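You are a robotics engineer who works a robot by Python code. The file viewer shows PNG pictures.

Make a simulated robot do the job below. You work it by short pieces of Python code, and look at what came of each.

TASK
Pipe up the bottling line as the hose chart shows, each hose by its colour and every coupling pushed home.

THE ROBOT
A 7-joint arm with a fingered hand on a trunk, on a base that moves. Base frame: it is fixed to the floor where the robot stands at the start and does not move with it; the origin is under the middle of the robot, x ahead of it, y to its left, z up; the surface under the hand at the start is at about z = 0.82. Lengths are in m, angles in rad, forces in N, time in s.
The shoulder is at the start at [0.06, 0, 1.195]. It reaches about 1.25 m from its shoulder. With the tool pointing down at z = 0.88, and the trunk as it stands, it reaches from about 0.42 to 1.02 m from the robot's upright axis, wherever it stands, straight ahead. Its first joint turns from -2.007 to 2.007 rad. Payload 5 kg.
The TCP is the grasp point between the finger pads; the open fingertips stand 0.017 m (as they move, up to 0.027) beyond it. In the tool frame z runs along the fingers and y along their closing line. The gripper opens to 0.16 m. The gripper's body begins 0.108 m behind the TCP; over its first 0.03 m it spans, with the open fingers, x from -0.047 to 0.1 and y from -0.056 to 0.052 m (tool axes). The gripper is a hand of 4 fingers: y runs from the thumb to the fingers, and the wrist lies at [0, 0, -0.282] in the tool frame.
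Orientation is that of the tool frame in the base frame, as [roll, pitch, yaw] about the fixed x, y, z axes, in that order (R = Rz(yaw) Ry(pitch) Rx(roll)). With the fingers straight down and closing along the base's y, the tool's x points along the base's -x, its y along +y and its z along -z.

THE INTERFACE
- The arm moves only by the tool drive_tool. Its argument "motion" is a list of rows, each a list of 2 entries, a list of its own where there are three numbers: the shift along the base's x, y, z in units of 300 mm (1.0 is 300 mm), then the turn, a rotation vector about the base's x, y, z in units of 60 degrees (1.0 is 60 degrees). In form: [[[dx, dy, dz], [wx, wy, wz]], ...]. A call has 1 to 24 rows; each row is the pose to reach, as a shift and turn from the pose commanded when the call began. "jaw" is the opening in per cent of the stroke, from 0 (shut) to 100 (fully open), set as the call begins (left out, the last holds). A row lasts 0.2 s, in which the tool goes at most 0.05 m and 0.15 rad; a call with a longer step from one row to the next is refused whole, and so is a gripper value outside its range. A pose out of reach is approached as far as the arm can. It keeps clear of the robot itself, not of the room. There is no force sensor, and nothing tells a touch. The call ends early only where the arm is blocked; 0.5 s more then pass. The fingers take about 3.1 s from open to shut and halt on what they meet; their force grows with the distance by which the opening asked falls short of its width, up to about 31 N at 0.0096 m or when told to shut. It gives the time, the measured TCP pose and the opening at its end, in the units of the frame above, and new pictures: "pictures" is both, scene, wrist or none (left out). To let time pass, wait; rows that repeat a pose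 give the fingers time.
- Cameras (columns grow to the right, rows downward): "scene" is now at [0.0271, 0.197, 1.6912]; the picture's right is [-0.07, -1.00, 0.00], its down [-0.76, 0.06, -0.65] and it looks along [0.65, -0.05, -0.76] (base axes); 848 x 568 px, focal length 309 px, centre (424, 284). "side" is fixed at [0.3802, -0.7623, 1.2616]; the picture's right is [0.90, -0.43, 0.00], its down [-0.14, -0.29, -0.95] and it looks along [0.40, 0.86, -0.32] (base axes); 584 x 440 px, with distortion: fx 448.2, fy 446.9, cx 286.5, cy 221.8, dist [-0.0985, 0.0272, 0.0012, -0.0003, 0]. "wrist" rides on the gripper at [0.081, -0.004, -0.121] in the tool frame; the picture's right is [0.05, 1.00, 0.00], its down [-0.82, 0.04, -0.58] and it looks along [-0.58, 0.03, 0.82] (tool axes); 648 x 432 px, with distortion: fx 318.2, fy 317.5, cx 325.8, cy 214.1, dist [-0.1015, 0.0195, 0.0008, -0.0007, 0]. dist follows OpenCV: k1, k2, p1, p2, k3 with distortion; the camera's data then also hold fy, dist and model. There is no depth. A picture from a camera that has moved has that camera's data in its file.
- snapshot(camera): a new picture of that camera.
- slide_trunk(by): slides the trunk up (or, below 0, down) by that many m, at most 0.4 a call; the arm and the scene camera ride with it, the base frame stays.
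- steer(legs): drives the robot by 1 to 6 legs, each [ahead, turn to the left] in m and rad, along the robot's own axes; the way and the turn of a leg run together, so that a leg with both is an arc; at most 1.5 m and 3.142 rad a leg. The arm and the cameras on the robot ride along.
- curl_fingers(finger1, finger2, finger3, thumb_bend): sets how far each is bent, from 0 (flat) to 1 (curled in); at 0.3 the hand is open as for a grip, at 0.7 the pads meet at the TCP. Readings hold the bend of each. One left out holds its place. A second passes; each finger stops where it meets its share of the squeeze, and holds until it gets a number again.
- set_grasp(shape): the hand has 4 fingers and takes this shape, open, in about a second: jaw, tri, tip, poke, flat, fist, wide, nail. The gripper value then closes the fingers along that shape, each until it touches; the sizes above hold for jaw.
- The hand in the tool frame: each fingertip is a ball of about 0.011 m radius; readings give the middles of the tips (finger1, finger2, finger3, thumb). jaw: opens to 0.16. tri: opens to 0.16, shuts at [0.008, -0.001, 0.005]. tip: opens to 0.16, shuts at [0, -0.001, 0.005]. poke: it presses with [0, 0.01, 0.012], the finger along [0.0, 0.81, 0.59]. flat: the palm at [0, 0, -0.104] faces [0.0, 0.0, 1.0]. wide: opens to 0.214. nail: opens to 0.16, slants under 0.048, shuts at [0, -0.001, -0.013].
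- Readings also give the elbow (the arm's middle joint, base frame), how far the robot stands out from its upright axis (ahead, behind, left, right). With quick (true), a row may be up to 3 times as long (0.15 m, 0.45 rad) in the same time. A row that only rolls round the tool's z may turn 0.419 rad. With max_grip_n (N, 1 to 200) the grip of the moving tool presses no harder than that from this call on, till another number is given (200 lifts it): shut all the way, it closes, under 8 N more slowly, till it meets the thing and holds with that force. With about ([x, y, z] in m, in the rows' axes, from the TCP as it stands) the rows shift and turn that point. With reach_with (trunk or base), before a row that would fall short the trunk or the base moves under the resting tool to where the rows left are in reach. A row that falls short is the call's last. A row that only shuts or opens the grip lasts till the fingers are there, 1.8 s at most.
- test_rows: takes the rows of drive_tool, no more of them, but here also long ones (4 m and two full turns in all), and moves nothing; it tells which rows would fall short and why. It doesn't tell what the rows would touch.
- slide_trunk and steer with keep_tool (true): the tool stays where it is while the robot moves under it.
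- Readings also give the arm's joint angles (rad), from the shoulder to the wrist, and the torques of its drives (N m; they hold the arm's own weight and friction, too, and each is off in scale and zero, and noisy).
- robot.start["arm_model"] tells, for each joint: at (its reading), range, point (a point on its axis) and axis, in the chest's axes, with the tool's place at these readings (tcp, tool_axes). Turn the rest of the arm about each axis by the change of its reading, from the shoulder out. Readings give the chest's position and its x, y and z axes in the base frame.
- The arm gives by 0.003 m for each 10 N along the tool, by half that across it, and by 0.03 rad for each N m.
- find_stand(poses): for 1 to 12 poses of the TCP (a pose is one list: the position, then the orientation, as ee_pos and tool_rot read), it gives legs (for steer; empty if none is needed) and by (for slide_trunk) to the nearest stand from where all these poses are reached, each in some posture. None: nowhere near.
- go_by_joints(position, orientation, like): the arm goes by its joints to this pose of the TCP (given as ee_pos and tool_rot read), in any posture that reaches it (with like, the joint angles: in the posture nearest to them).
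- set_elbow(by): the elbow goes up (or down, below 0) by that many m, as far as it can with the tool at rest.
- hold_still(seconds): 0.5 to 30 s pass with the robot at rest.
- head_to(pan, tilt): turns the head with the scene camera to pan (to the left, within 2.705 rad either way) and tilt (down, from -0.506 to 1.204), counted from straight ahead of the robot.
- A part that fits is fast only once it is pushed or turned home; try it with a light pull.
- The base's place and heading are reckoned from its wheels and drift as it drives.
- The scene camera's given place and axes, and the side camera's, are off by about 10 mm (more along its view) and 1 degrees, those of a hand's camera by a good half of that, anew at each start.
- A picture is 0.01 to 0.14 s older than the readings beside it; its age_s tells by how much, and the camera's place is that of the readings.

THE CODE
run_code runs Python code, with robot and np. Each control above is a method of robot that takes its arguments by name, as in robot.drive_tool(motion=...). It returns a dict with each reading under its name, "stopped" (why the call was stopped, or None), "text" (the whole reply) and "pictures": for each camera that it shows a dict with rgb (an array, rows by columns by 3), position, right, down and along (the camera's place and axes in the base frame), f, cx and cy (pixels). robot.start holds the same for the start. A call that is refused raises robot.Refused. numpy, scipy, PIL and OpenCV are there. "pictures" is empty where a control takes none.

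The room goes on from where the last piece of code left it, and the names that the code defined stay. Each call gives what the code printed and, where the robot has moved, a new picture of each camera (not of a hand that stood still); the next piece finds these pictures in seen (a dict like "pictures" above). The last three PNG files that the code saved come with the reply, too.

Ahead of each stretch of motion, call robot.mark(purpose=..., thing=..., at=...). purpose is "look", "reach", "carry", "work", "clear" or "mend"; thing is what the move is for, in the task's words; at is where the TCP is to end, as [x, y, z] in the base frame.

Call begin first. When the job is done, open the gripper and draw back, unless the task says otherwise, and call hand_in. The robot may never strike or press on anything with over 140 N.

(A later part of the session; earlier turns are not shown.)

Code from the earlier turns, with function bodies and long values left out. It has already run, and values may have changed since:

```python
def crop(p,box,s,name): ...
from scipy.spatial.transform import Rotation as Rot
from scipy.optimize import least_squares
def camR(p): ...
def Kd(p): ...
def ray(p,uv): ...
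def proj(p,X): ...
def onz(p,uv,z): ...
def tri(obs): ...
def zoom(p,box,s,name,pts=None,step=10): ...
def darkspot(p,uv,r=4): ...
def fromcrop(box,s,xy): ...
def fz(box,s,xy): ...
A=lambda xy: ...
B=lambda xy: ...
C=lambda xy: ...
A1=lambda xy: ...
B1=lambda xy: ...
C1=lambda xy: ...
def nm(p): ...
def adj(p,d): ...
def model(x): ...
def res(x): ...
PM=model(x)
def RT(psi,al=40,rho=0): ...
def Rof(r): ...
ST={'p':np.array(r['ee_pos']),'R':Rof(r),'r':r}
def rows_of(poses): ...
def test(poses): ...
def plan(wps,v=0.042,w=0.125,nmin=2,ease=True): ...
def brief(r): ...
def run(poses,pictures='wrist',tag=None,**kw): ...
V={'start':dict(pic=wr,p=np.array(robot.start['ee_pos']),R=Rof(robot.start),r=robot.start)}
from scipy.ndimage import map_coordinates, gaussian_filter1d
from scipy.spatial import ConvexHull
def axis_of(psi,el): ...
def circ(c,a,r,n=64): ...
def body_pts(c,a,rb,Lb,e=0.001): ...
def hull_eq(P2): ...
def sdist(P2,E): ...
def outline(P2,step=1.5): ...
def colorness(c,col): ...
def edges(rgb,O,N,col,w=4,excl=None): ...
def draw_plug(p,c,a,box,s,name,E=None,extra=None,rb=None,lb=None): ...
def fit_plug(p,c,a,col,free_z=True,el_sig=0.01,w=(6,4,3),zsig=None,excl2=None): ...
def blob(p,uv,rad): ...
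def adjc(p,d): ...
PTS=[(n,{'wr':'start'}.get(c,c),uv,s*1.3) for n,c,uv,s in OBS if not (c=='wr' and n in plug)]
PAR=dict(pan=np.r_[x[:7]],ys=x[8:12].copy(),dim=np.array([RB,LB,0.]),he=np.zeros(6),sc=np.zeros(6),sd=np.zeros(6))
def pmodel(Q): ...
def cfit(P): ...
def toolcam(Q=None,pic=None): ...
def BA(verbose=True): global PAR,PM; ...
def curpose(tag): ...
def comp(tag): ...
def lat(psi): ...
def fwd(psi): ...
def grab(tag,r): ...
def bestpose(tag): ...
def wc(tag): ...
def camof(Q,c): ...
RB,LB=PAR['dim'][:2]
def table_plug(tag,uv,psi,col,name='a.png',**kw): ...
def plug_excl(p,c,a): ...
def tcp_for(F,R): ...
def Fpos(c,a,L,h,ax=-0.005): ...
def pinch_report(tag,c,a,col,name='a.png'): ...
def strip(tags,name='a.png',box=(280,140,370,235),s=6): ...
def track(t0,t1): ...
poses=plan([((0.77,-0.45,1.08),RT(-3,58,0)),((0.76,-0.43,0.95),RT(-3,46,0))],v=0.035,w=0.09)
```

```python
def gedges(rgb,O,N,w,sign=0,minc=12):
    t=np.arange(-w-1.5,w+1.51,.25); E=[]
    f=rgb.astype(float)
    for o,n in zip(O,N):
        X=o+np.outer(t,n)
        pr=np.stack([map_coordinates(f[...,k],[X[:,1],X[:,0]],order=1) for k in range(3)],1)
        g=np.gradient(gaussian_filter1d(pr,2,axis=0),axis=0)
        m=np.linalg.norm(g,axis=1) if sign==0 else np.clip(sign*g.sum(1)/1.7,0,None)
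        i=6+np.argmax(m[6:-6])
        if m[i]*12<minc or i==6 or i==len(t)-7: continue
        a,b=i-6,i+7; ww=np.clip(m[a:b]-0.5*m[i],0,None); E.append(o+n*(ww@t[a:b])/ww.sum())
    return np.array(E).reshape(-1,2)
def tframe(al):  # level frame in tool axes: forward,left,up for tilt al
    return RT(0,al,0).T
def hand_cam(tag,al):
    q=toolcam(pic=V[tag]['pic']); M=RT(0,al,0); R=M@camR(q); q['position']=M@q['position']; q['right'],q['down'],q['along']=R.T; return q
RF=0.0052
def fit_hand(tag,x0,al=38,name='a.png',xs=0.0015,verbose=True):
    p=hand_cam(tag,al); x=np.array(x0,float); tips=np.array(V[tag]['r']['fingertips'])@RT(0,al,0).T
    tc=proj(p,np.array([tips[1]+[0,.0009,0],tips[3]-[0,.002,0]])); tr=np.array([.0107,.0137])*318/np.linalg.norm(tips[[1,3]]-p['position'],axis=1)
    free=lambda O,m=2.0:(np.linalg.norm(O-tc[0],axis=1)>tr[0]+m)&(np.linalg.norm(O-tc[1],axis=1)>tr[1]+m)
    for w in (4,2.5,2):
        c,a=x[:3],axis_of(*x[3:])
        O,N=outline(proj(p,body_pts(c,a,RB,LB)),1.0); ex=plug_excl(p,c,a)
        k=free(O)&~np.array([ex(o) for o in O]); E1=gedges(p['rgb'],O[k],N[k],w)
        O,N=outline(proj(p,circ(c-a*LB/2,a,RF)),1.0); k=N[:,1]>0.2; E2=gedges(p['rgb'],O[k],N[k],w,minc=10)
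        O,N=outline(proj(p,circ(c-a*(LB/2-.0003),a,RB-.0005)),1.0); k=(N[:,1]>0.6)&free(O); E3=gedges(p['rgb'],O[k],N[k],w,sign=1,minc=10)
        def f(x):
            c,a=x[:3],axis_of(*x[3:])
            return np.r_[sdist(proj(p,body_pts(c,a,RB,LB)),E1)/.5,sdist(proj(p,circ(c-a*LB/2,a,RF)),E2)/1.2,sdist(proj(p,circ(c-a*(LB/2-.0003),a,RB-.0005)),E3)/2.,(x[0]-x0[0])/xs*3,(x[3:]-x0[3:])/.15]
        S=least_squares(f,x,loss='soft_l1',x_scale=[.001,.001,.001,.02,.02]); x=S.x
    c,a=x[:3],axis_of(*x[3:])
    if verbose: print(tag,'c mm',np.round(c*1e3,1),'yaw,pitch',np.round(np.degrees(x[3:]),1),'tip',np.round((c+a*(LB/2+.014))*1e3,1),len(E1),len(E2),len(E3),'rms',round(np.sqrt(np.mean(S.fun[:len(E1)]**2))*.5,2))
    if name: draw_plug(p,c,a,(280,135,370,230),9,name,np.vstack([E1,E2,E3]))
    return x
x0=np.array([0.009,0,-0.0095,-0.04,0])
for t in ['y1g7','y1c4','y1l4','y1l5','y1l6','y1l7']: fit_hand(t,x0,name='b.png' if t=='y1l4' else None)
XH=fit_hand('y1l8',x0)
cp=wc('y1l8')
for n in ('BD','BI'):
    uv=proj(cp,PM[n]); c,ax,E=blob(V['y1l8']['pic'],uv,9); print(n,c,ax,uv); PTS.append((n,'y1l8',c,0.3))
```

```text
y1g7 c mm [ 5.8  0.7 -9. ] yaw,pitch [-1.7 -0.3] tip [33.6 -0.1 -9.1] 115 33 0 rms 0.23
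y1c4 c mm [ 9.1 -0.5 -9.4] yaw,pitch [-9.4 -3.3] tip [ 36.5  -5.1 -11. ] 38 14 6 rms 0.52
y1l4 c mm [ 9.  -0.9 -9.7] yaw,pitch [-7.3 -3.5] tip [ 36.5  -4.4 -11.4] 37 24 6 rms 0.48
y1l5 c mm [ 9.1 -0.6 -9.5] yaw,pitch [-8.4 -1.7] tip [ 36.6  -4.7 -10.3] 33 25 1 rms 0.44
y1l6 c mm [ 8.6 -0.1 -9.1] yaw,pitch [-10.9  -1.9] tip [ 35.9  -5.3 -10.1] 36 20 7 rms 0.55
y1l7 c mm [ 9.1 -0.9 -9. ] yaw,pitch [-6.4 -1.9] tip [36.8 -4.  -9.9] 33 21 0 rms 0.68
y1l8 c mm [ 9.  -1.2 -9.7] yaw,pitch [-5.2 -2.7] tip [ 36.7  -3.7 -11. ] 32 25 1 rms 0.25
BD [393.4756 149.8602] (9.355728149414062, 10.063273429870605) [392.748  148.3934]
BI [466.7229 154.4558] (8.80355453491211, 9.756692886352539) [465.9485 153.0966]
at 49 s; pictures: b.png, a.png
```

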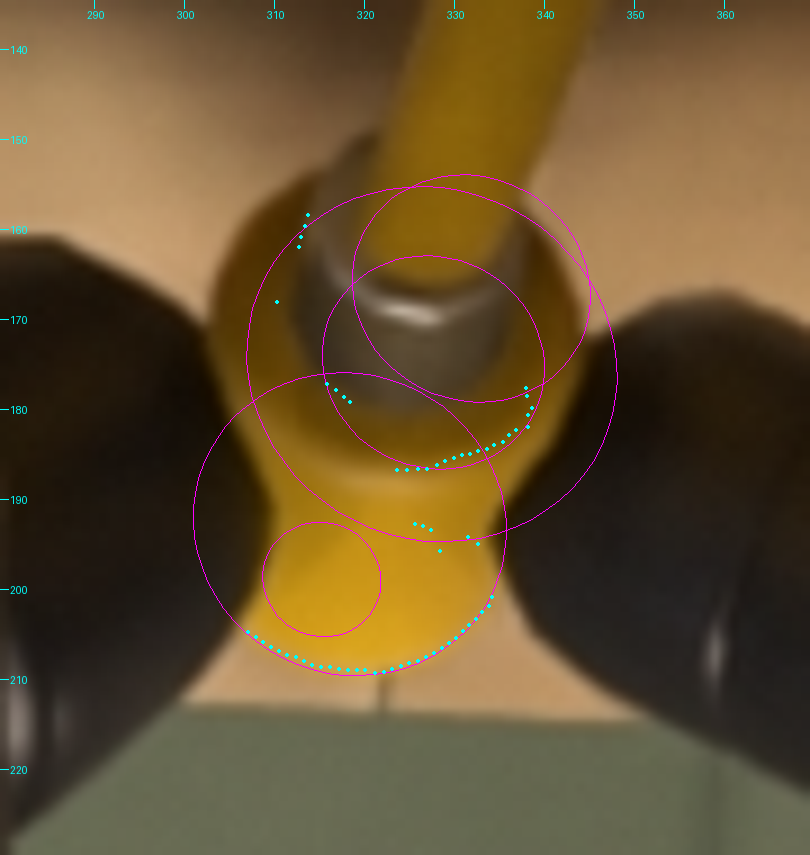

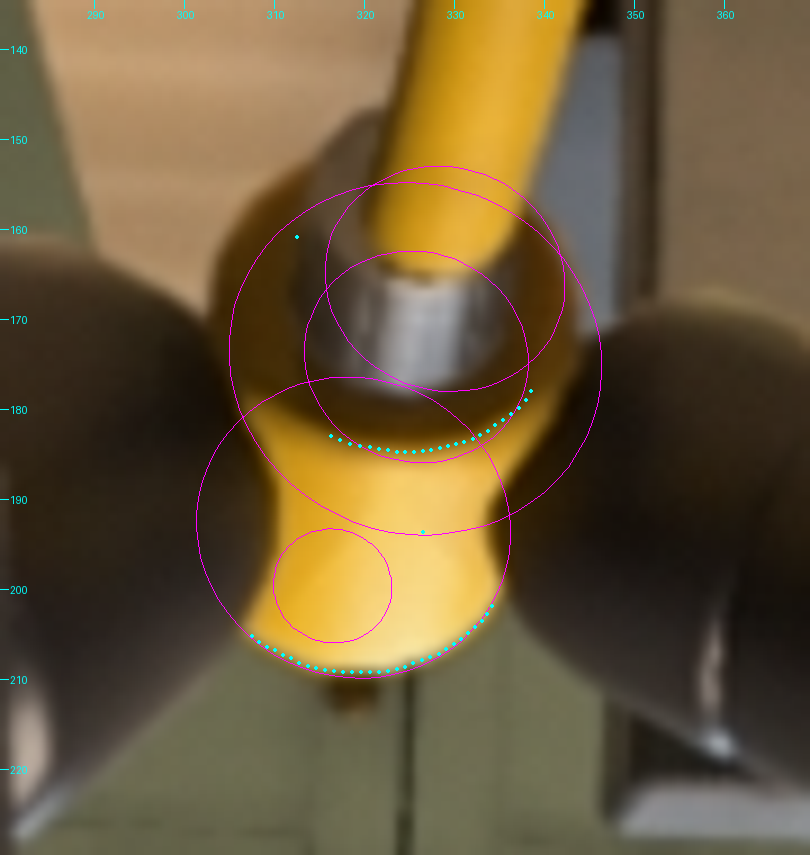

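```python
def init_hand(tag,rear,front,xc=0.006,al=38):
    p=hand_cam(tag,al)
    def f(x):
        c,a=np.r_[xc,x[:2]],axis_of(*x[2:]); Q=proj(p,body_pts(c,a,RB,LB)); 
        return np.r_[proj(p,c-a*LB/2)-rear,proj(p,c+a*LB/2)[0]-front[0],Q[:,1].max()-front[1]]
    x=least_squares(f,[0,-.009,0,0]).x; return np.r_[xc,x]
def fit_hand(tag,x0,al=38,name='a.png',xs=0.0015,verbose=True,ws=(2.5,2),ch=.0013):
    p=hand_cam(tag,al); x=np.array(x0,float); tips=np.array(V[tag]['r']['fingertips'])@RT(0,al,0).T
    tc=proj(p,np.array([tips[1]+[0,.0009,0],tips[3]-[0,.002,0]])); tr=np.array([.0107,.0137])*318/np.linalg.norm(tips[[1,3]]-p['position'],axis=1)
    free=lambda O,m=1.5:(np.linalg.norm(O-tc[0],axis=1)>tr[0]+m)&(np.linalg.norm(O-tc[1],axis=1)>tr[1]+m)
    r3=lambda c,a:circ(c-a*(LB/2),a,RB-ch)
    for w in ws:
        c,a=x[:3],axis_of(*x[3:])
        O,N=outline(proj(p,body_pts(c,a,RB,LB)),1.0)
        eq=ConvexHull(proj(p,np.vstack([circ(c-a*LB/2,a,0.0056),circ(c-a*(LB/2+.02),a,0.0056)]))).equations
        k=free(O)&((O@eq[:,:2].T+eq[:,2]).max(1)>1.5); E1=gedges(p['rgb'],O[k],N[k],w)
        O,N=outline(proj(p,circ(c-a*LB/2,a,RF)),1.0); k=N[:,1]>0.2; E2=gedges(p['rgb'],O[k],N[k],w,minc=10)
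        O,N=outline(proj(p,r3(c,a)),1.0); k=(N[:,1]>0.6)&free(O); E3=gedges(p['rgb'],O[k],N[k],w,sign=1,minc=10)
        def f(x):
            c,a=x[:3],axis_of(*x[3:])
            return np.r_[sdist(proj(p,body_pts(c,a,RB,LB)),E1)/.5,sdist(proj(p,circ(c-a*LB/2,a,RF)),E2)/1.0,sdist(proj(p,r3(c,a)),E3)/2.,(x[0]-x0[0])/xs*3,(x[3:]-x0[3:])/.15]
        S=least_squares(f,x,loss='soft_l1',x_scale=[.001,.001,.001,.02,.02]); x=S.x
    c,a=x[:3],axis_of(*x[3:])
    if verbose: print(tag,'c mm',np.round(c*1e3,1),'yaw,pitch',np.round(np.degrees(x[3:]),1),'tip',np.round((c+a*(LB/2+.014))*1e3,1),len(E1),len(E2),len(E3),'rms',round(np.sqrt(np.mean(S.fun[:len(E1)]**2))*.5,2),'bias',np.round([sdist(proj(p,circ(c-a*LB/2,a,RF)),E2).mean() if len(E2) else 0,sdist(proj(p,r3(c,a)),E3).mean() if len(E3) else 0],1))
    if name: draw_plug(p,c,a,(280,135,370,230),9,name,np.vstack([E1,E2,E3]))
    return x
fit_hand('y1g7',init_hand('y1g7',(328.5,170.5),(324.5,210)),name='c.png')
x0=init_hand('y1l8',(323.5,168),(320,209.3)); print(x0)
for t in ['y1c4','y1l4','y1l5','y1l6','y1l7']: fit_hand(t,x0,name='b.png' if t=='y1l4' else None)
XH=fit_hand('y1l8',x0)
```

```text
y1g7 c mm [ 5.9  0.7 -9. ] yaw,pitch [-1.7 -0.2] tip [33.8 -0.1 -9.1] 126 33 36 rms 0.27 bias [-0.4 -0.3]
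[ 0.006  -0.0015 -0.0098 -0.0277  0.0499]
y1c4 c mm [ 7.  -1.8 -9.5] yaw,pitch [-3.2  0.5] tip [34.8 -3.3 -9.3] 55 33 27 rms 0.45 bias [-0.1  0. ]
y1l4 c mm [  7.4  -1.7 -10. ] yaw,pitch [-3.5  1. ] tip [35.2 -3.4 -9.5] 57 33 29 rms 0.13 bias [-0.1  0.1]
y1l5 c mm [  8.8  -1.7 -10.3] yaw,pitch [-3.3  3.1] tip [36.5 -3.3 -8.8] 58 32 29 rms 0.18 bias [-0.2  0.4]
y1l6 c mm [  8.2  -1.9 -10.1] yaw,pitch [-3.5  4.7] tip [35.9 -3.6 -7.8] 58 22 0 rms 0.45 bias [-0.4  0. ]
y1l7 c mm [  9.1  -1.6 -10.3] yaw,pitch [-2.9  5.8] tip [36.8 -3.  -7.5] 58 31 19 rms 0.48 bias [-0.6  1.9]
y1l8 c mm [  8.7  -1.8 -10.8] yaw,pitch [-2.9  3.9] tip [36.4 -3.1 -8.9] 61 29 31 rms 0.12 bias [-0.3  0.7]
at 49 s; pictures: c.png, b.png, a.png
```

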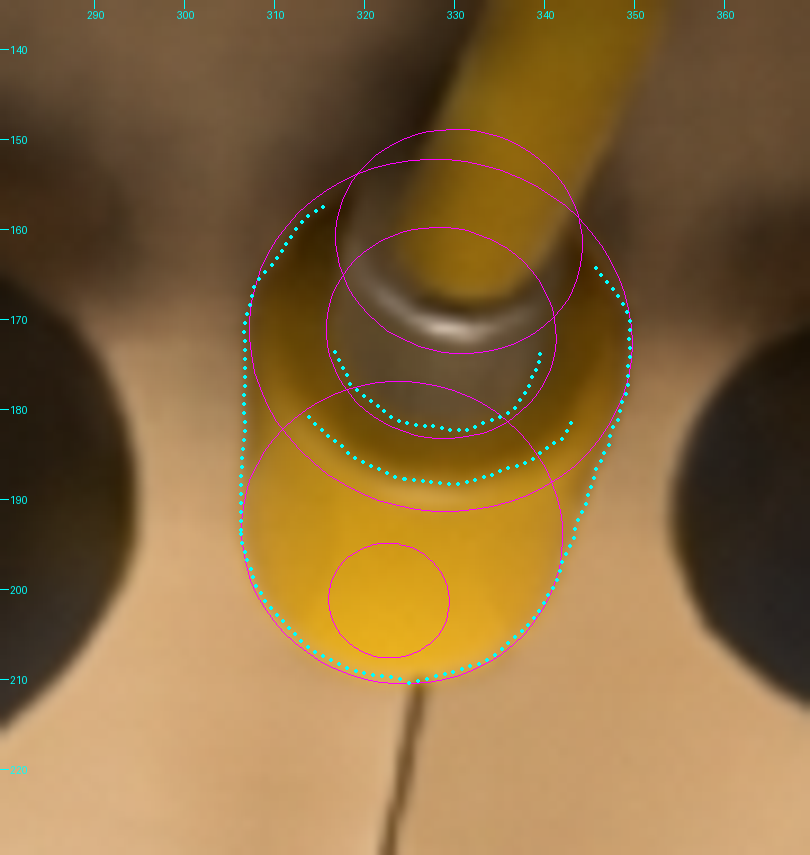

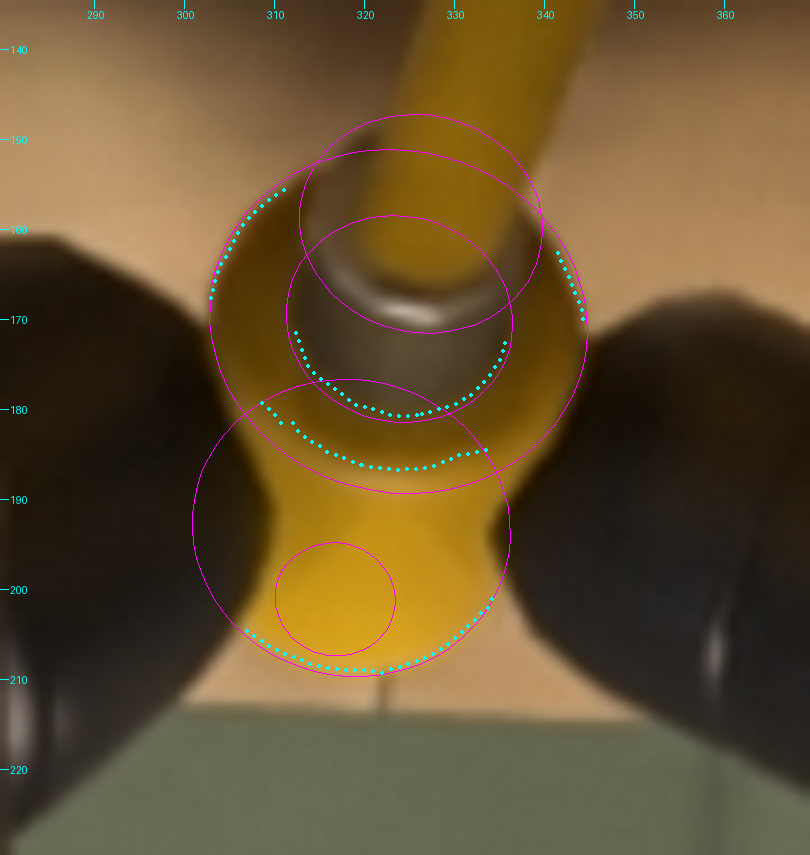

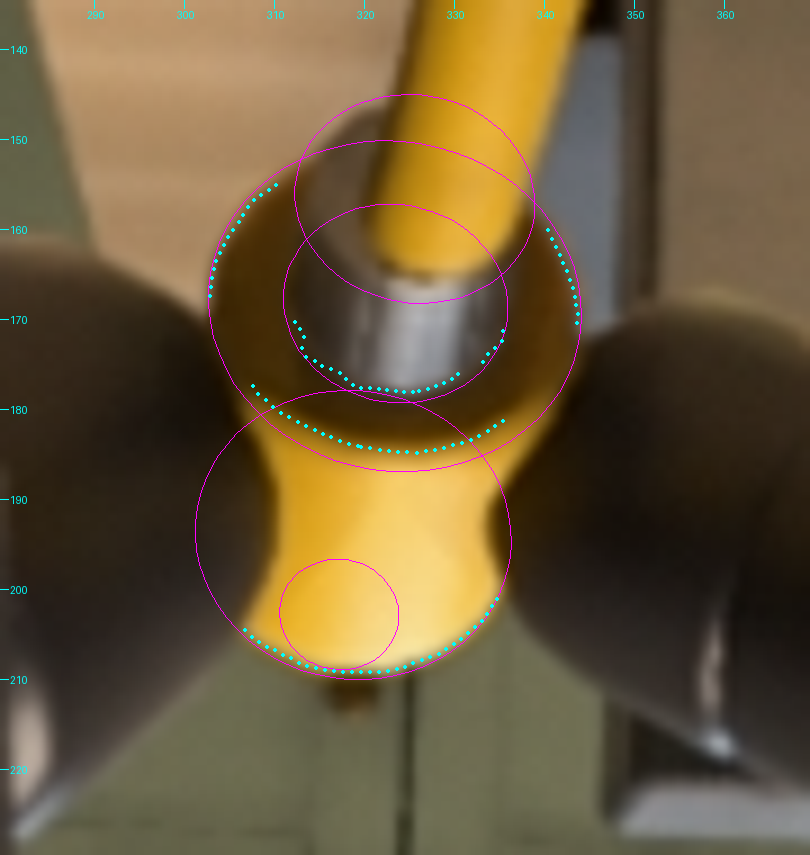

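```python
SG=BA(False); print(PAR['pan'],PAR['he'],PM['BD'])
LP=0.016
def port_pose(P,xh,d,rho=-5,al=38,dyaw=0,dpitch=0):
    # tool pose that puts the body's front face d short of the port P
    th=PAR['pan'][1]; n=axis_of(th,0)
    Q=Rot.from_euler('y',xh[4]).as_matrix()@Rot.from_euler('z',-xh[3]).as_matrix()
    M=Rot.from_euler('z',th+np.radians(dyaw)).as_matrix()@Rot.from_euler('y',-dpitch,degrees=True).as_matrix()@Rot.from_euler('x',rho,degrees=True).as_matrix()@Q
    tip=xh[:3]+axis_of(*xh[3:])*(LB/2+LP-.003)
    return P+n*(LP-.003-d)-M@tip, M@RT(0,al,0)
ps,Rs=port_pose(PM['BD'],XH,LP+0.032)
poses=plan([(ps+np.array([-0.045,-0.012,0.022]),Rs),(ps,Rs)],v=0.025,w=0.07); print(len(poses))
robot.mark(purpose="carry",thing="yellow hose to BOTTLER DRAIN",at=list(map(float,ps)))
r=run(poses,tag='y1s')
XH=fit_hand('y1s',XH,name='b.png')
cp=wc('y1s'); zoom(V['y1s']['pic'],(220,100,480,290),5,'a.png',pts=proj(cp,np.array([PM['BD'],PM['BI']])))
```

```text
[ 0.9381 -0.0443  0.8215  0.0431  0.1167  0.0788  0.0381] [ 0.0003  0.0038  0.004  -0.0013  0.0005 -0.0027] [ 0.9227 -0.3681  0.8646]
8
t 51.2 stopped None pos [0.8537, -0.363, 0.8752] err mm [ 0.7 -0.3 -0.6] rot err deg [ 0.16 -0.15  0.03] grip 0.129
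  q [0.733, 0.956, 0.339, 1.611, -0.079, 0.061, -2.131] tau [-4.98, -41.73, 6.21, -10.23, 0.04, -1.3, -0.23] 
  tips [[0.0306, 0.1255, -0.0169], [0.0, 0.0052, 0.0025], [-0.0297, 0.1256, -0.0169], [-0.0003, -0.0127, 0.0022]] chest [-0.0001, 0.0, 1.1951] elbow [0.388, -0.2763, 1.4496]
y1s c mm [ 8.7 -1.2 -8.5] yaw,pitch [ 2.3 14.5] tip [35.7 -0.1 -1.5] 17 23 0 rms 0.93 bias [-0.1  0. ]
at 51 s; pictures: scene, wrist, side, b.png, a.png
```

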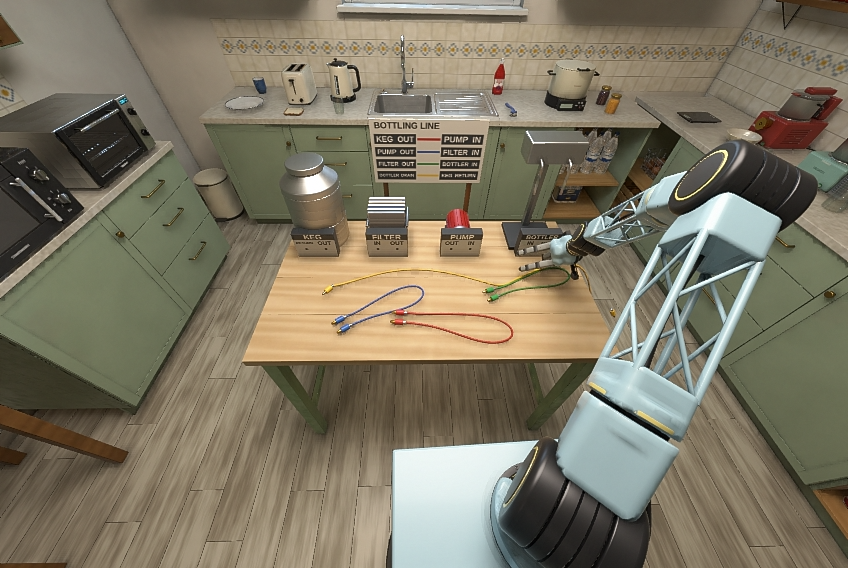

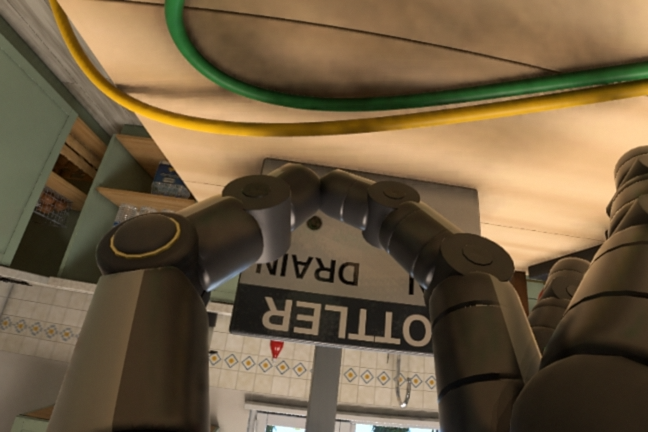

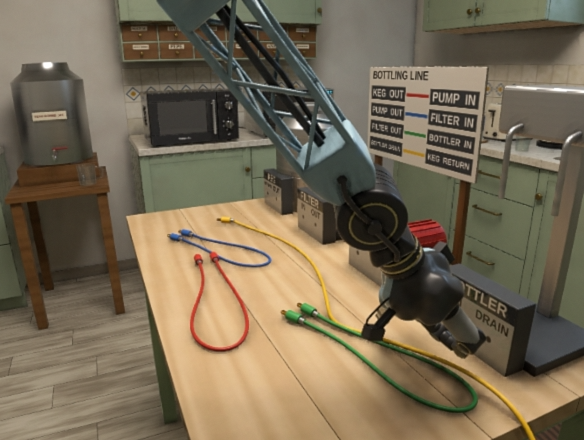

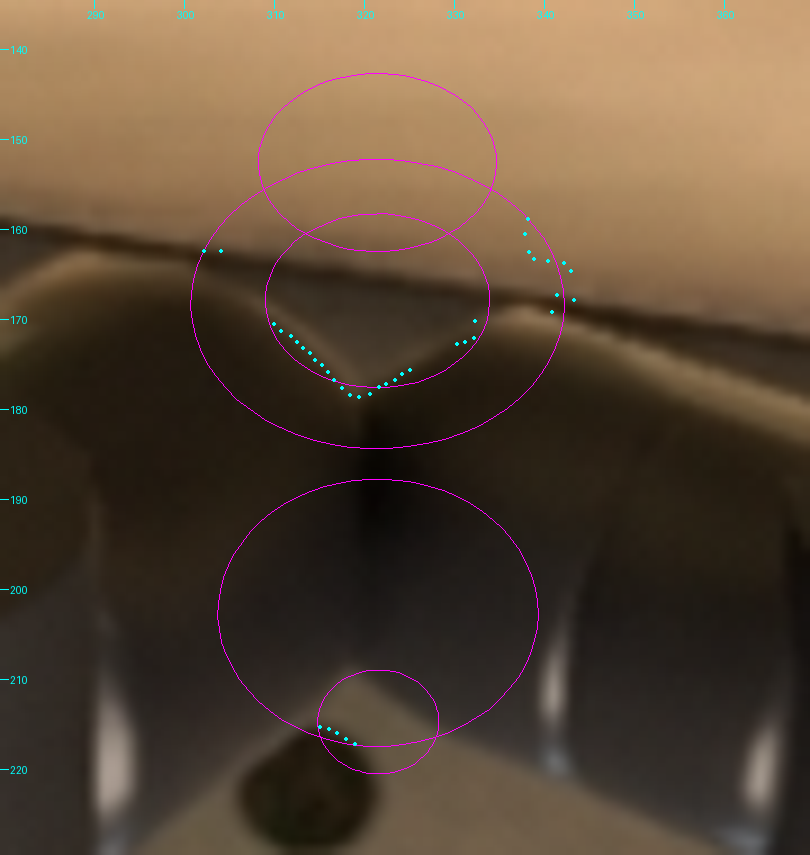

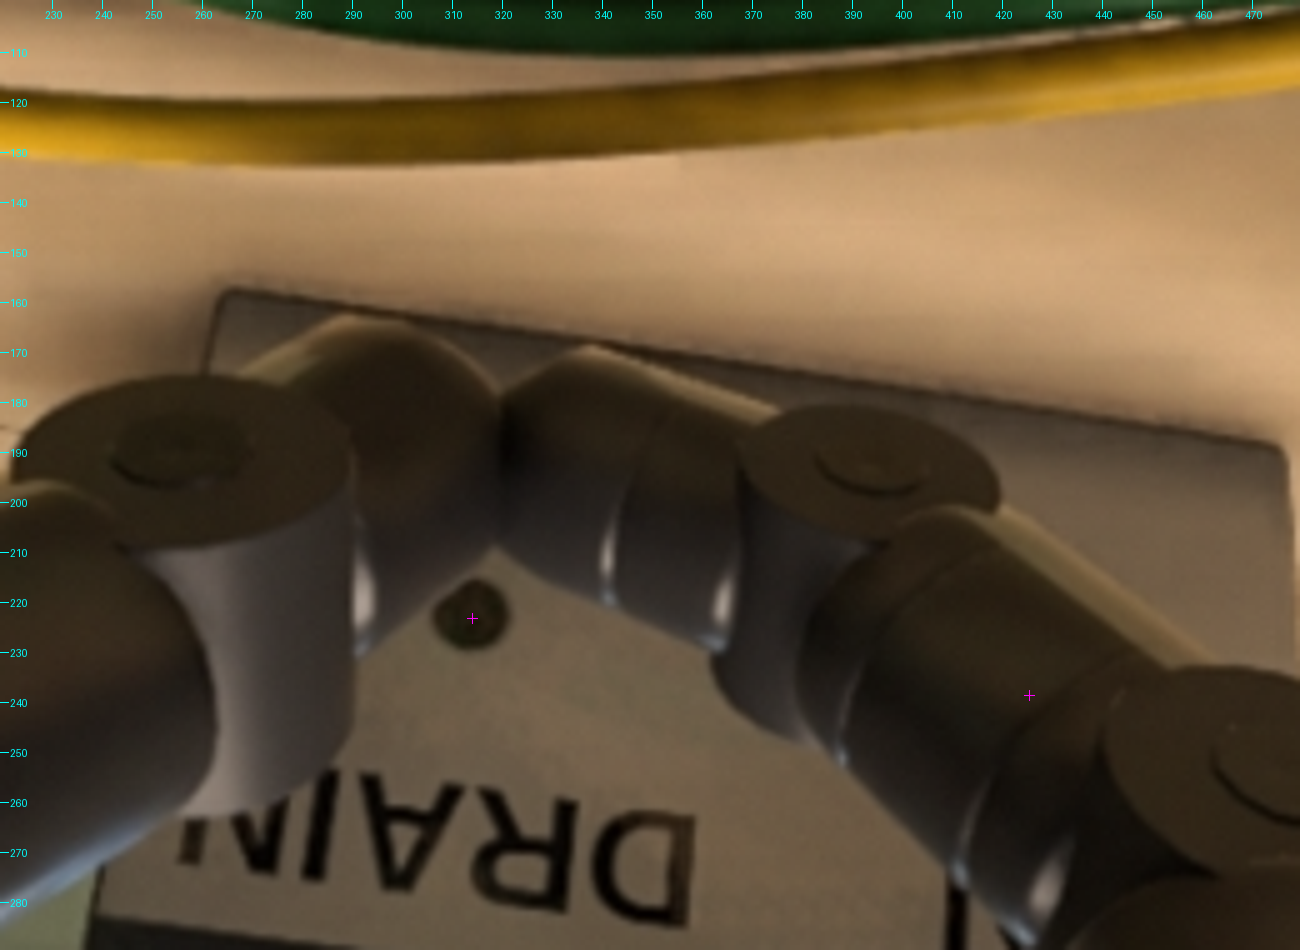

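```python
SC3=seen['scene']; SD3=seen['side']
zoom(SC3,(470,220,660,380),7,'a.png'); zoom(SC3,(290,240,530,350),6,'b.png'); zoom(SD3,(190,180,584,440),3.5,'c.png',step=20)
c,ax,E=blob(V['y1s']['pic'],(313.5,222.5),11); print(c,ax); PTS.append(('BD','y1s',c,0.4))
for n,xy in dict(B_br=(224,286),B_bl=(1286,446)).items(): PTS.append((n,'y1s',fz((220,100),5,xy),1.))
```

```text
[314.0337 222.8026] (13.435179710388184, 15.389294624328613)
at 51 s; pictures: a.png, b.png, c.png
```

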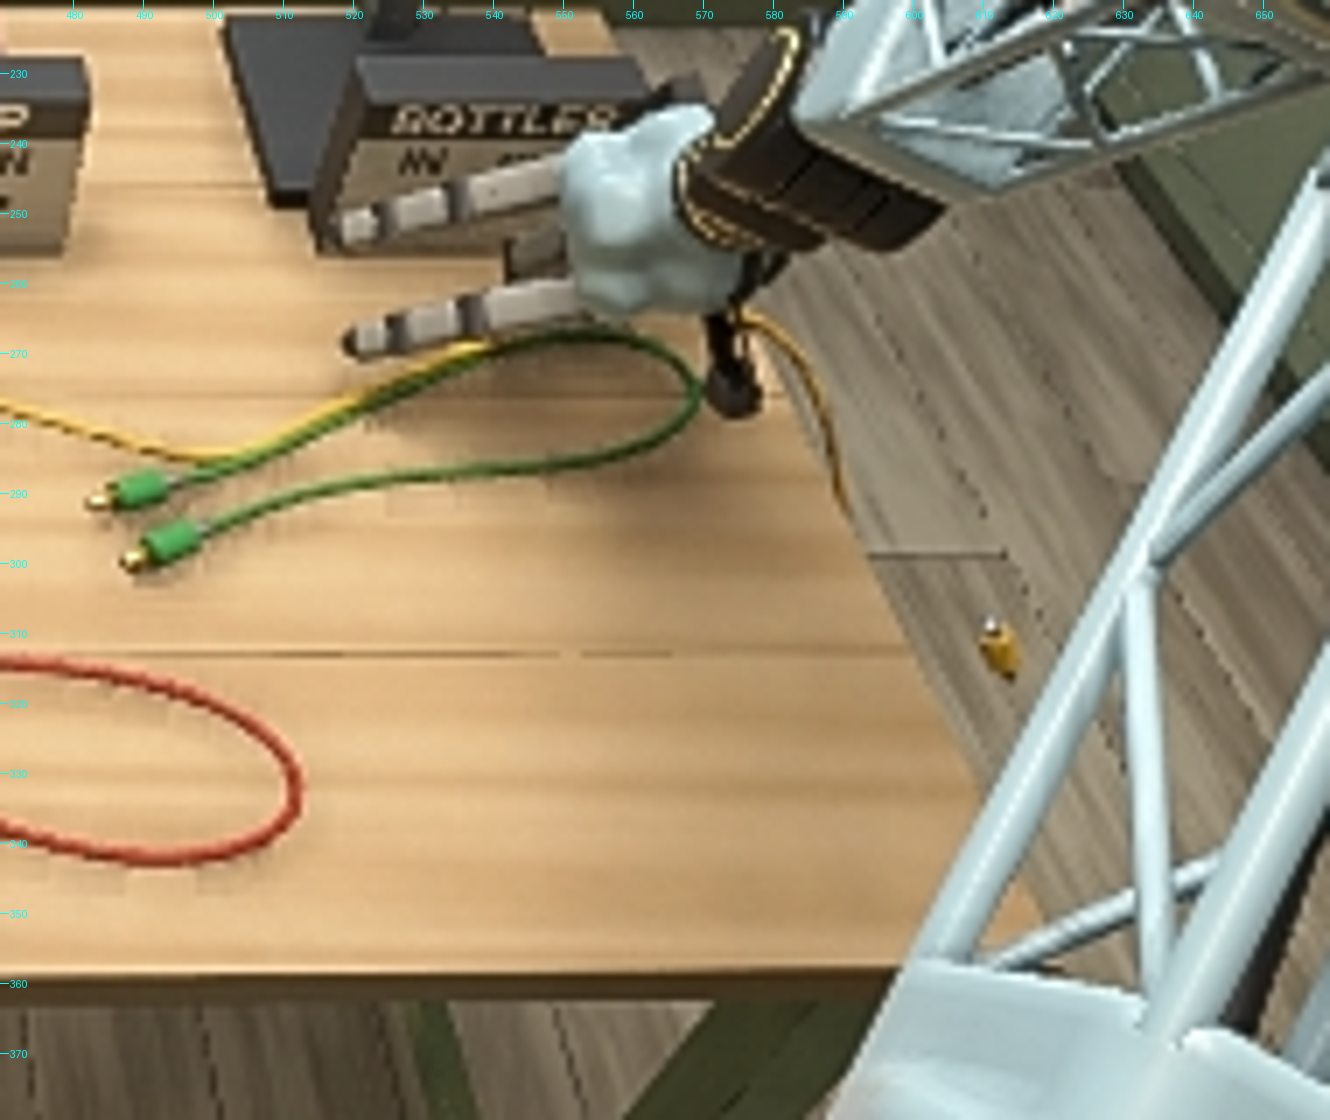

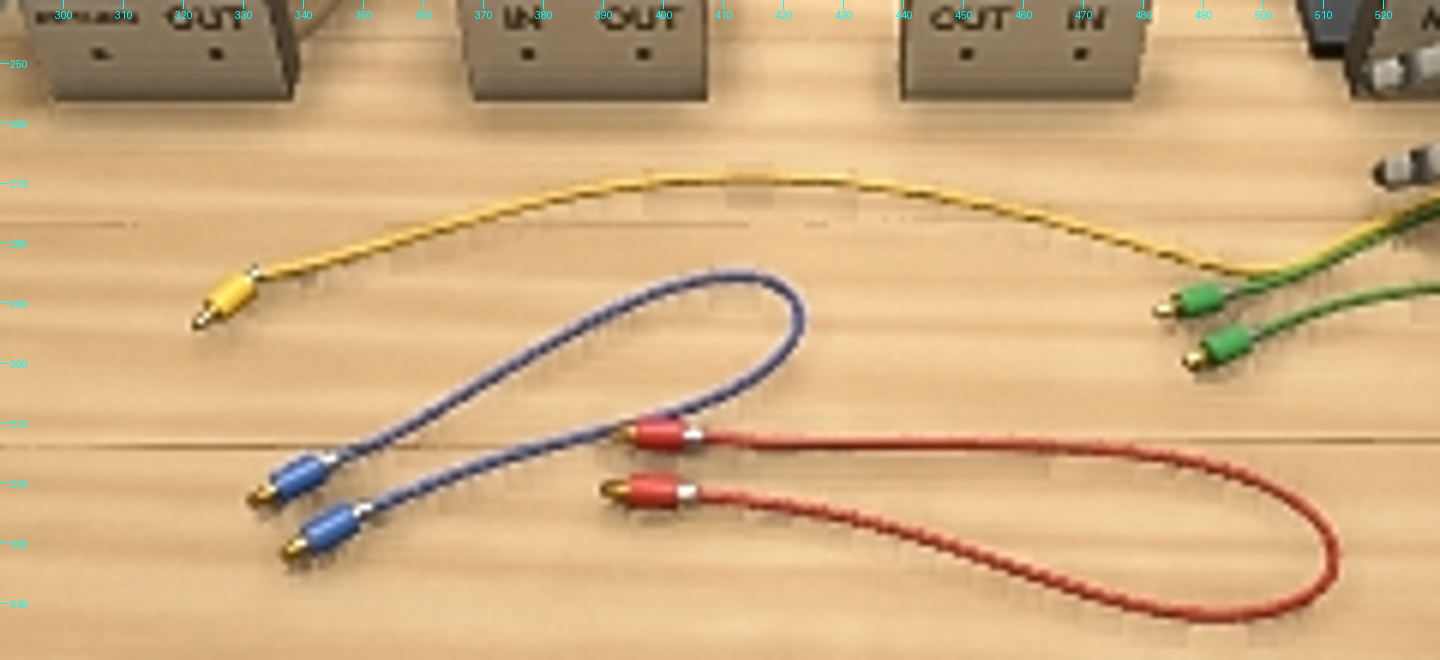

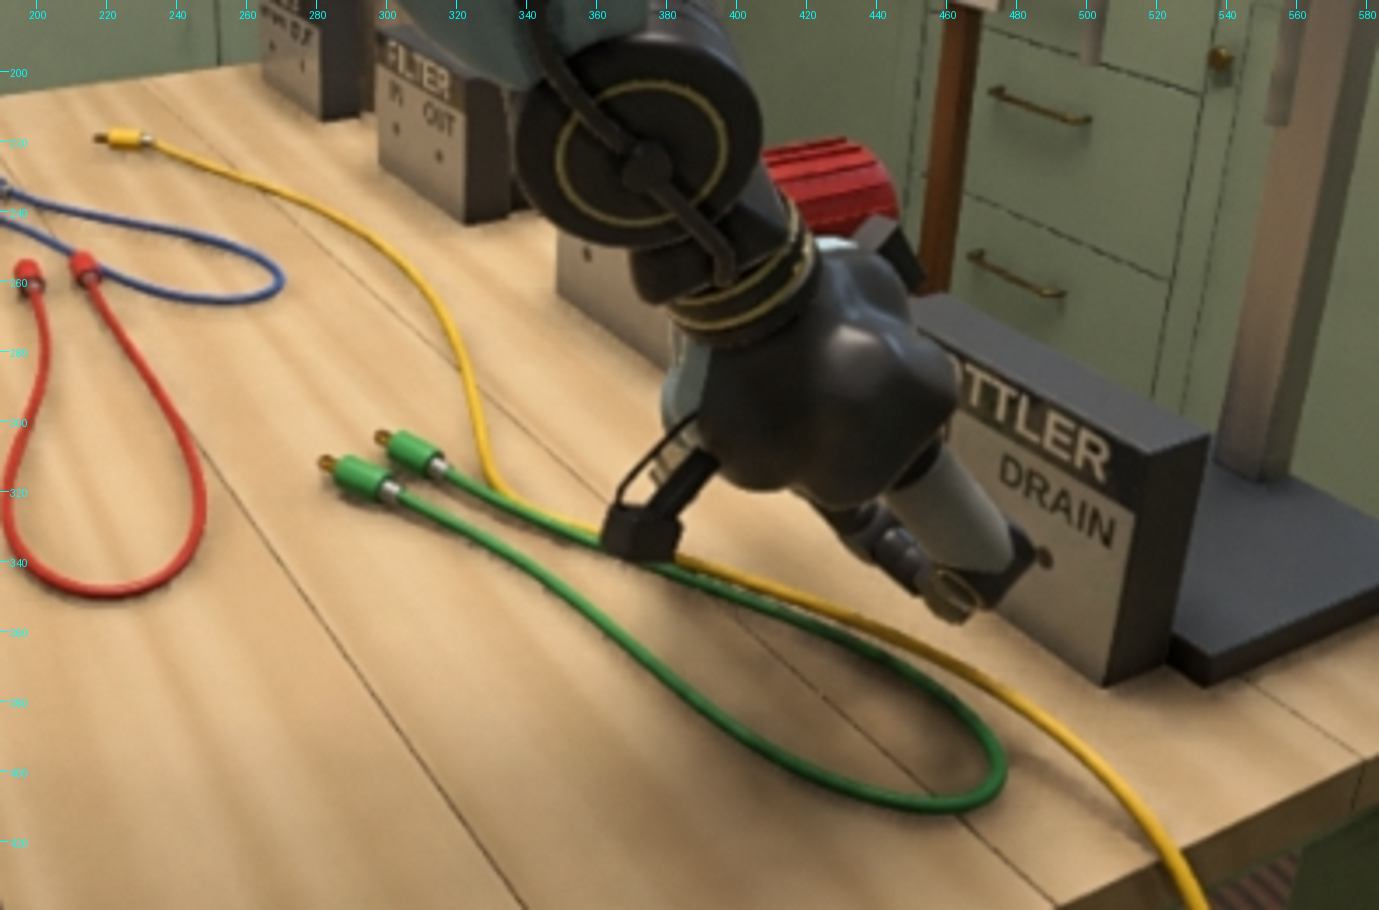

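```python
s=robot.snapshot(camera='scene')['pictures']['scene']; zoom(s,(540,230,680,400),7,'a.png')
s2=robot.snapshot(camera='side')['pictures']['side']; zoom(s2,(190,180,584,440),3,'b.png',step=20)
s3=robot.snapshot(camera='wrist')['pictures']['wrist']; zoom(s3,(0,0,648,432),2,'c.png',step=50)
```

```text
at 56 s; pictures: a.png, b.png, c.png
```

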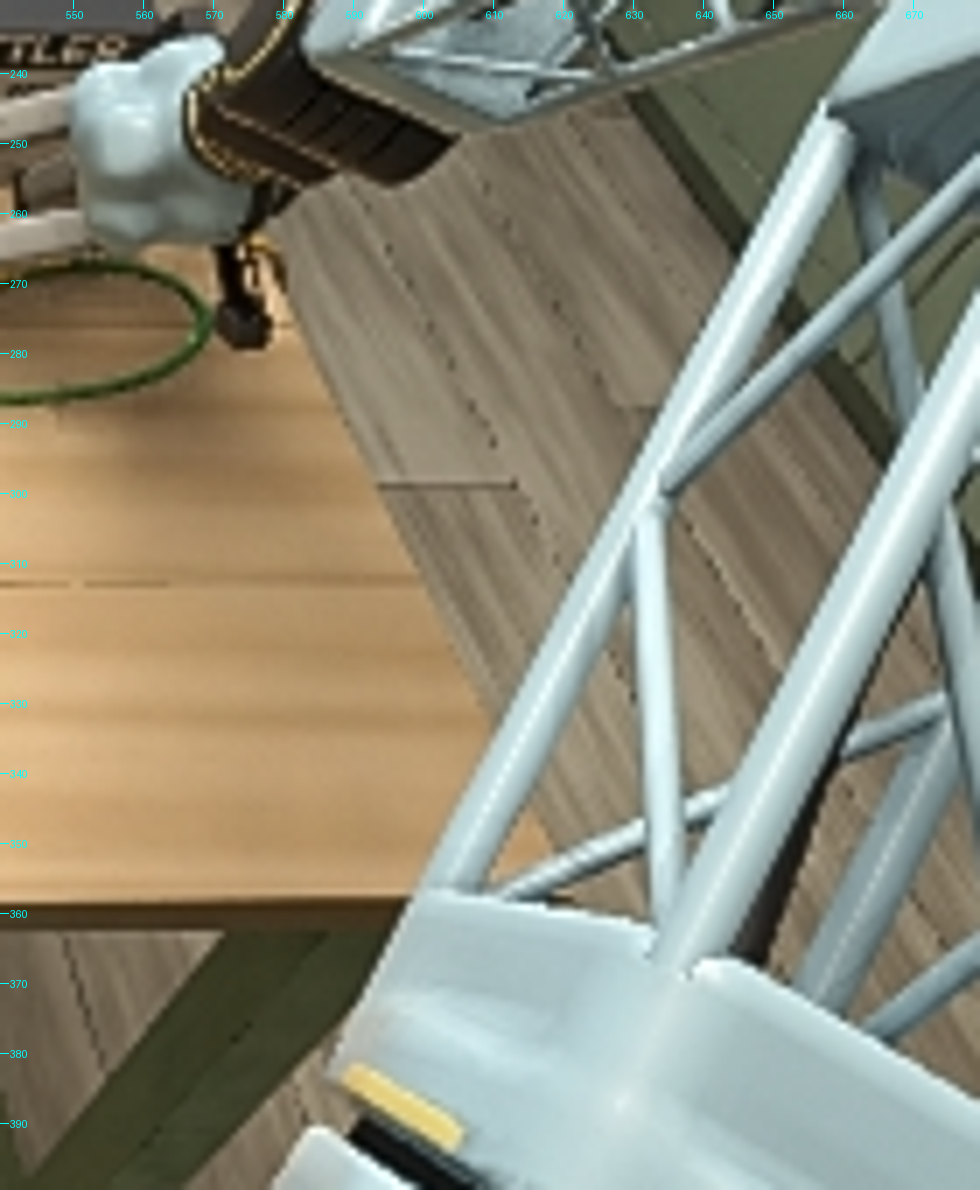

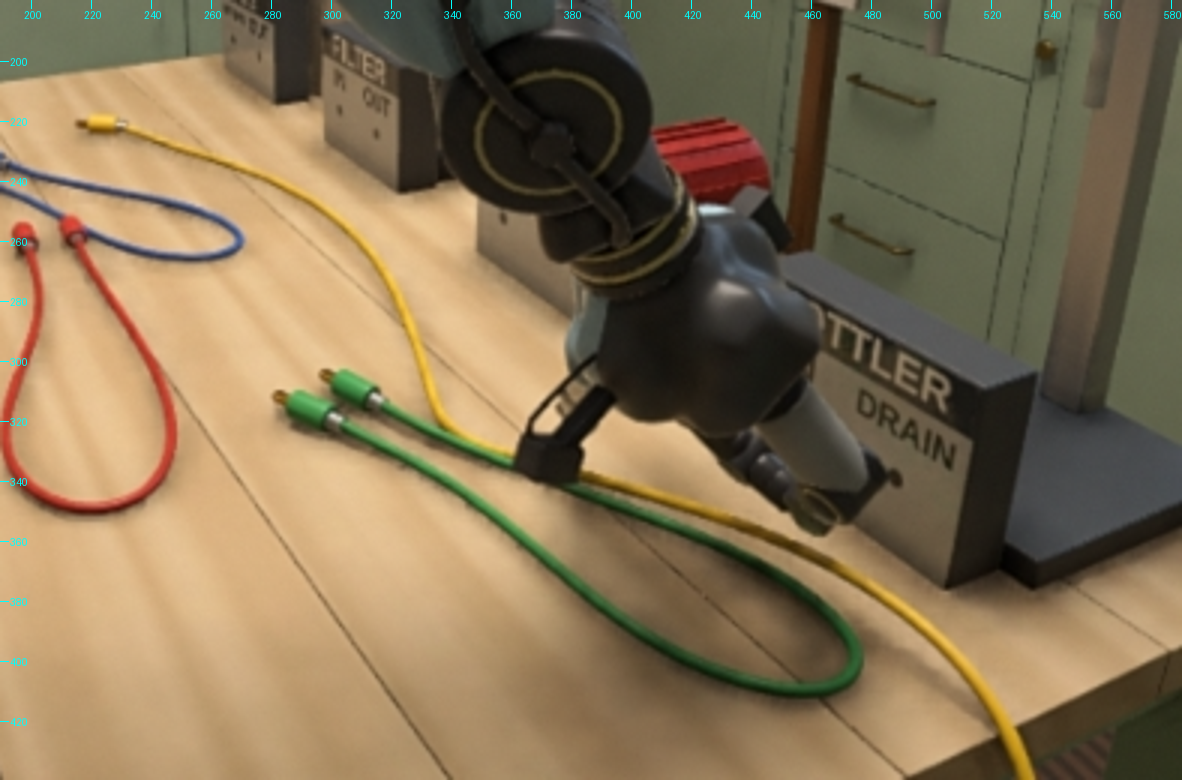

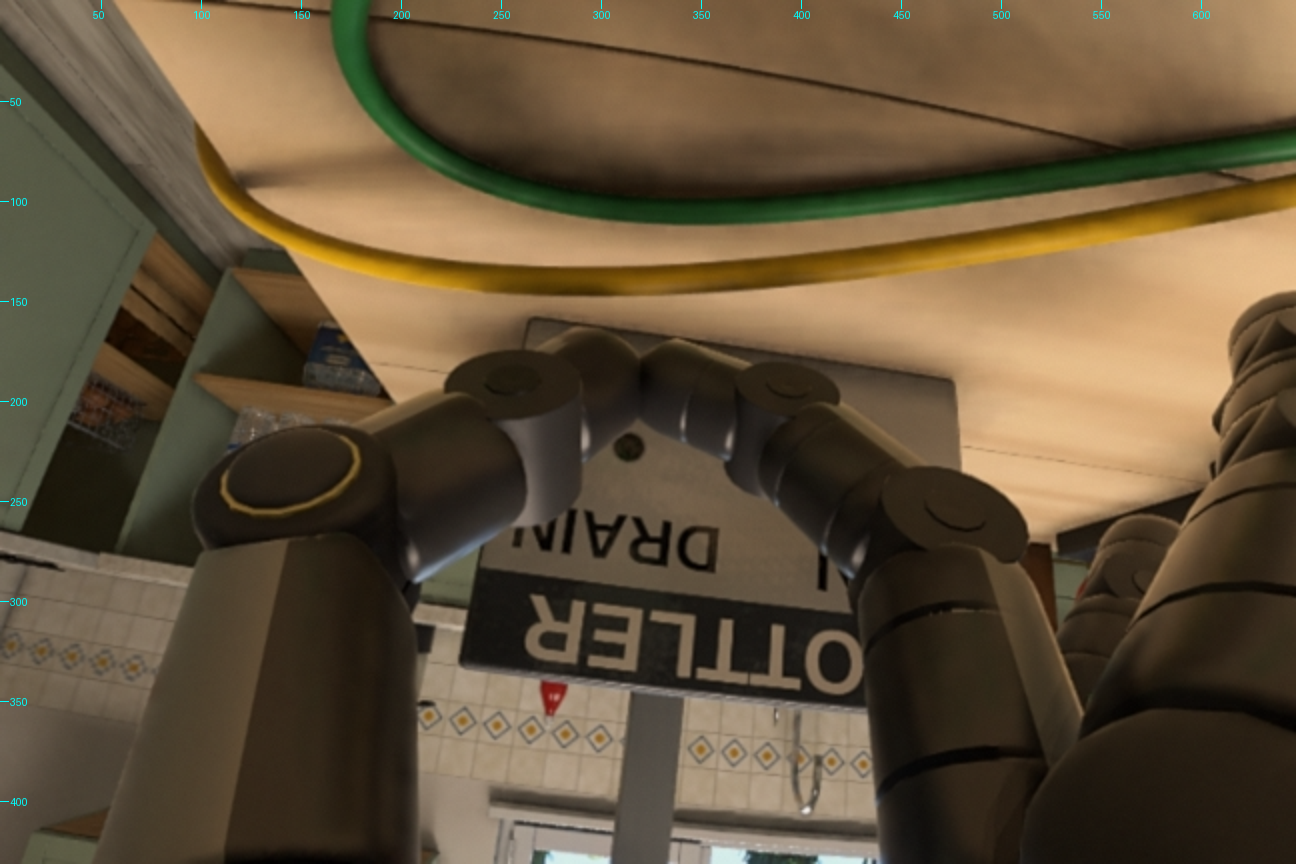

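```python
SG=BA(False); ZT=PAR['pan'][2]; scA,sdA=camof(PAR,'sc'),camof(PAR,'sd')
print('cabinet foot',[onz(scA,q,0) for q in [(632,242),(700,325),(848,492)]])
print('counter edge',[onz(scA,q,0.9) for q in [(640,100),(740,165),(848,245)]])
print('table',[onz(scA,q,ZT) for q in [(621,358),(555,221),(580,268)]])
print('leg feet',[onz(scA,q,0) for q in [(532,432),(321,432)]])
cp=wc('y1s'); cp['rgb']=s3['rgb']; print('hose at edge',onz(cp,(118,92),ZT+.004))
# length of the yellow hose from the start picture, and what lies on the table now
def plen(pts,cam): Q=np.array([onz(cam,q,ZT+.004) for q in pts]); return np.linalg.norm(np.diff(Q,axis=0),axis=1).sum()
L0=plen([(320,275.5),(360,274),(400,269.5),(430,266),(452,263.8),(470,266),(480,271),(483,277),(479,283),(468,287.5),(452,288.5),(430,286.5),(400,282.5),(370,281.3),(340,283),(319,283.3)],scA)
L1=plen([(333,285),(360,277.5),(385,271.5),(415,269),(445,272),(475,278.5),(497,283),(510,281),(535,270),(555,264),(570,264),(578,266)],scA)
print(L0,L1,L0-L1)
zoom(SC3,(480,330,848,568),3,'a.png',step=20)
```

```text
cabinet foot [array([ 1.9059, -1.7143,  0.    ]), array([ 1.0648, -1.7395,  0.    ]), array([ 0.1281, -1.8205,  0.    ])]
counter edge [array([ 2.4789, -1.5926,  0.9   ]), array([ 1.4921, -1.6105,  0.9   ]), array([ 0.8479, -1.5602,  0.9   ])]
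table [array([ 0.4543, -0.4642,  0.8213]), array([ 1.1532, -0.499 ,  0.8213]), array([ 0.8481, -0.4933,  0.8213])]
leg feet [array([ 0.4741, -0.4188,  0.    ]), array([0.5382, 0.6621, 0.    ])]
hose at edge [ 0.859  -0.482   0.8253]
1.3036797311509256 0.9987068877461658 0.30497284340475983
at 56 s; pictures: a.png
```

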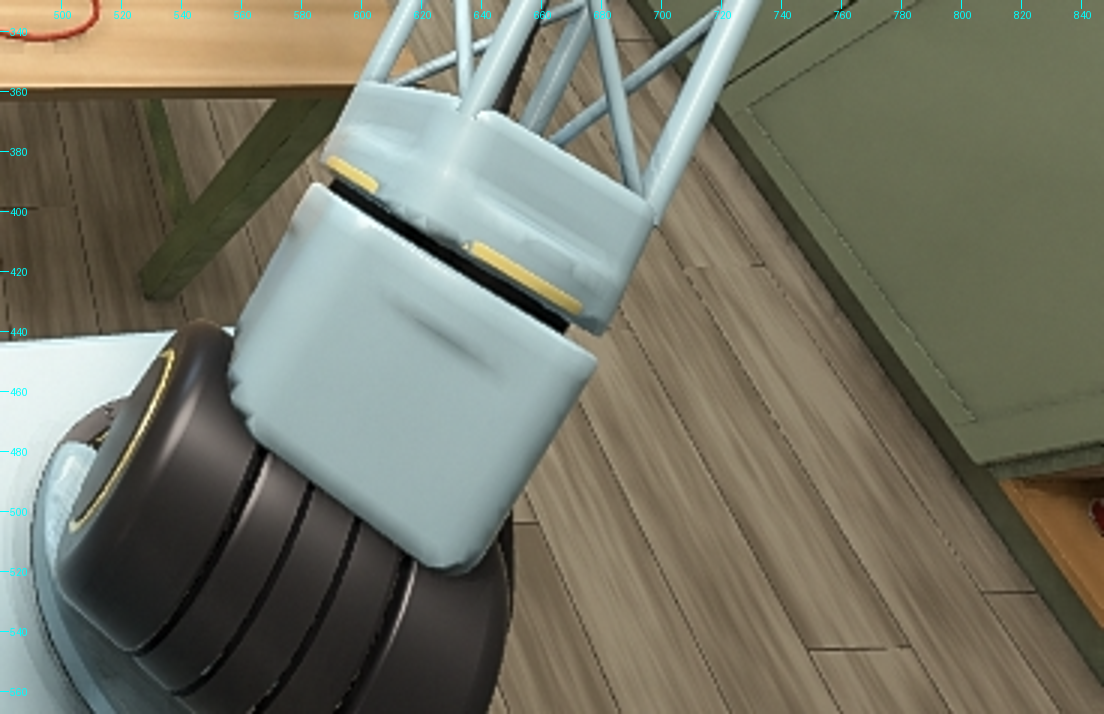

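```python
SC3=s; SD3=s2
zoom(SC3,(310,275,380,340),14,'a.png')
c2=tri([(scA,(327.5,288.7)),(sdA,(223.3,220.7))]); print(c2)
q=dict(scA); q['rgb']=SC3['rgb']
xx,E,rms=fit_plug(q,onz(scA,(327.5,288.7),ZT+RB),axis_of(np.radians(128),0),'y',zsig=.0005,w=(2,1.5)); print(xx[:3],np.degrees(xx[3:]),len(E),rms)
q=dict(sdA); q['rgb']=SD3['rgb']; print(onz(sdA,(215.5,220.7),ZT+RB),onz(sdA,(230,221),ZT+RB))
c2,a2=xx[:3],np.degrees(xx[3])
test([(ST['p']+[-0.08,0.05,0.15],RT(10,30)),((0.78,0.2,1.0),RT(80,20)),(c2+[0,0,0.03],RT(a2,20,2)),(c2+[0,0,-.008],RT(a2,20,2))])
for al,ro in [(20,0),(20,20),(20,30),(20,40),(25,20),(25,30)]:
    R_=RT(-2.5,al,ro); print(al,ro,end=' '); print(robot.test_rows(motion=rows_of([((0.78,0.2,1.0),RT(0,20)),(PM['KR']-0.017*fwd(-2.5)+R_@[0,0,0.012],R_)]))['text'][:110].split('\n')[0])
```

```text
(array([0.7765, 0.4852, 0.8284]), [array([0. , 1.2]), array([ 0.9, -1. ])])
numpy/_core/fromnumeric.py:3860: RuntimeWarning: Mean of empty slice.
  return _methods._mean(a, axis=axis, dtype=dtype,
numpy/_core/_methods.py:144: RuntimeWarning: invalid value encountered in scalar divide
  ret = ret.dtype.type(ret / rcount)
[0.7803 0.4855 0.8305] [128.   0.] 0 nan
[0.7481 0.4825 0.8305] [0.7861 0.4594 0.8305]
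every row is in reach
fingertips at the last pose, as now bent (base frame): [[0.702, 0.381, 0.833], [0.775, 0.483, 0.821], [0.667, 0.426, 0.852], [0.79, 0.494, 0.82]]
20 0 would fall short: row 2 (row 2: the arm is stretched; short by 0.037 m and 0.0 rad; no clear posture reaches t
20 20 every row is in reach
20 30 every row is in reach
20 40 every row is in reach
25 20 every row is in reach
25 30 every row is in reach
at 58 s; pictures: scene, wrist, side, a.png
```

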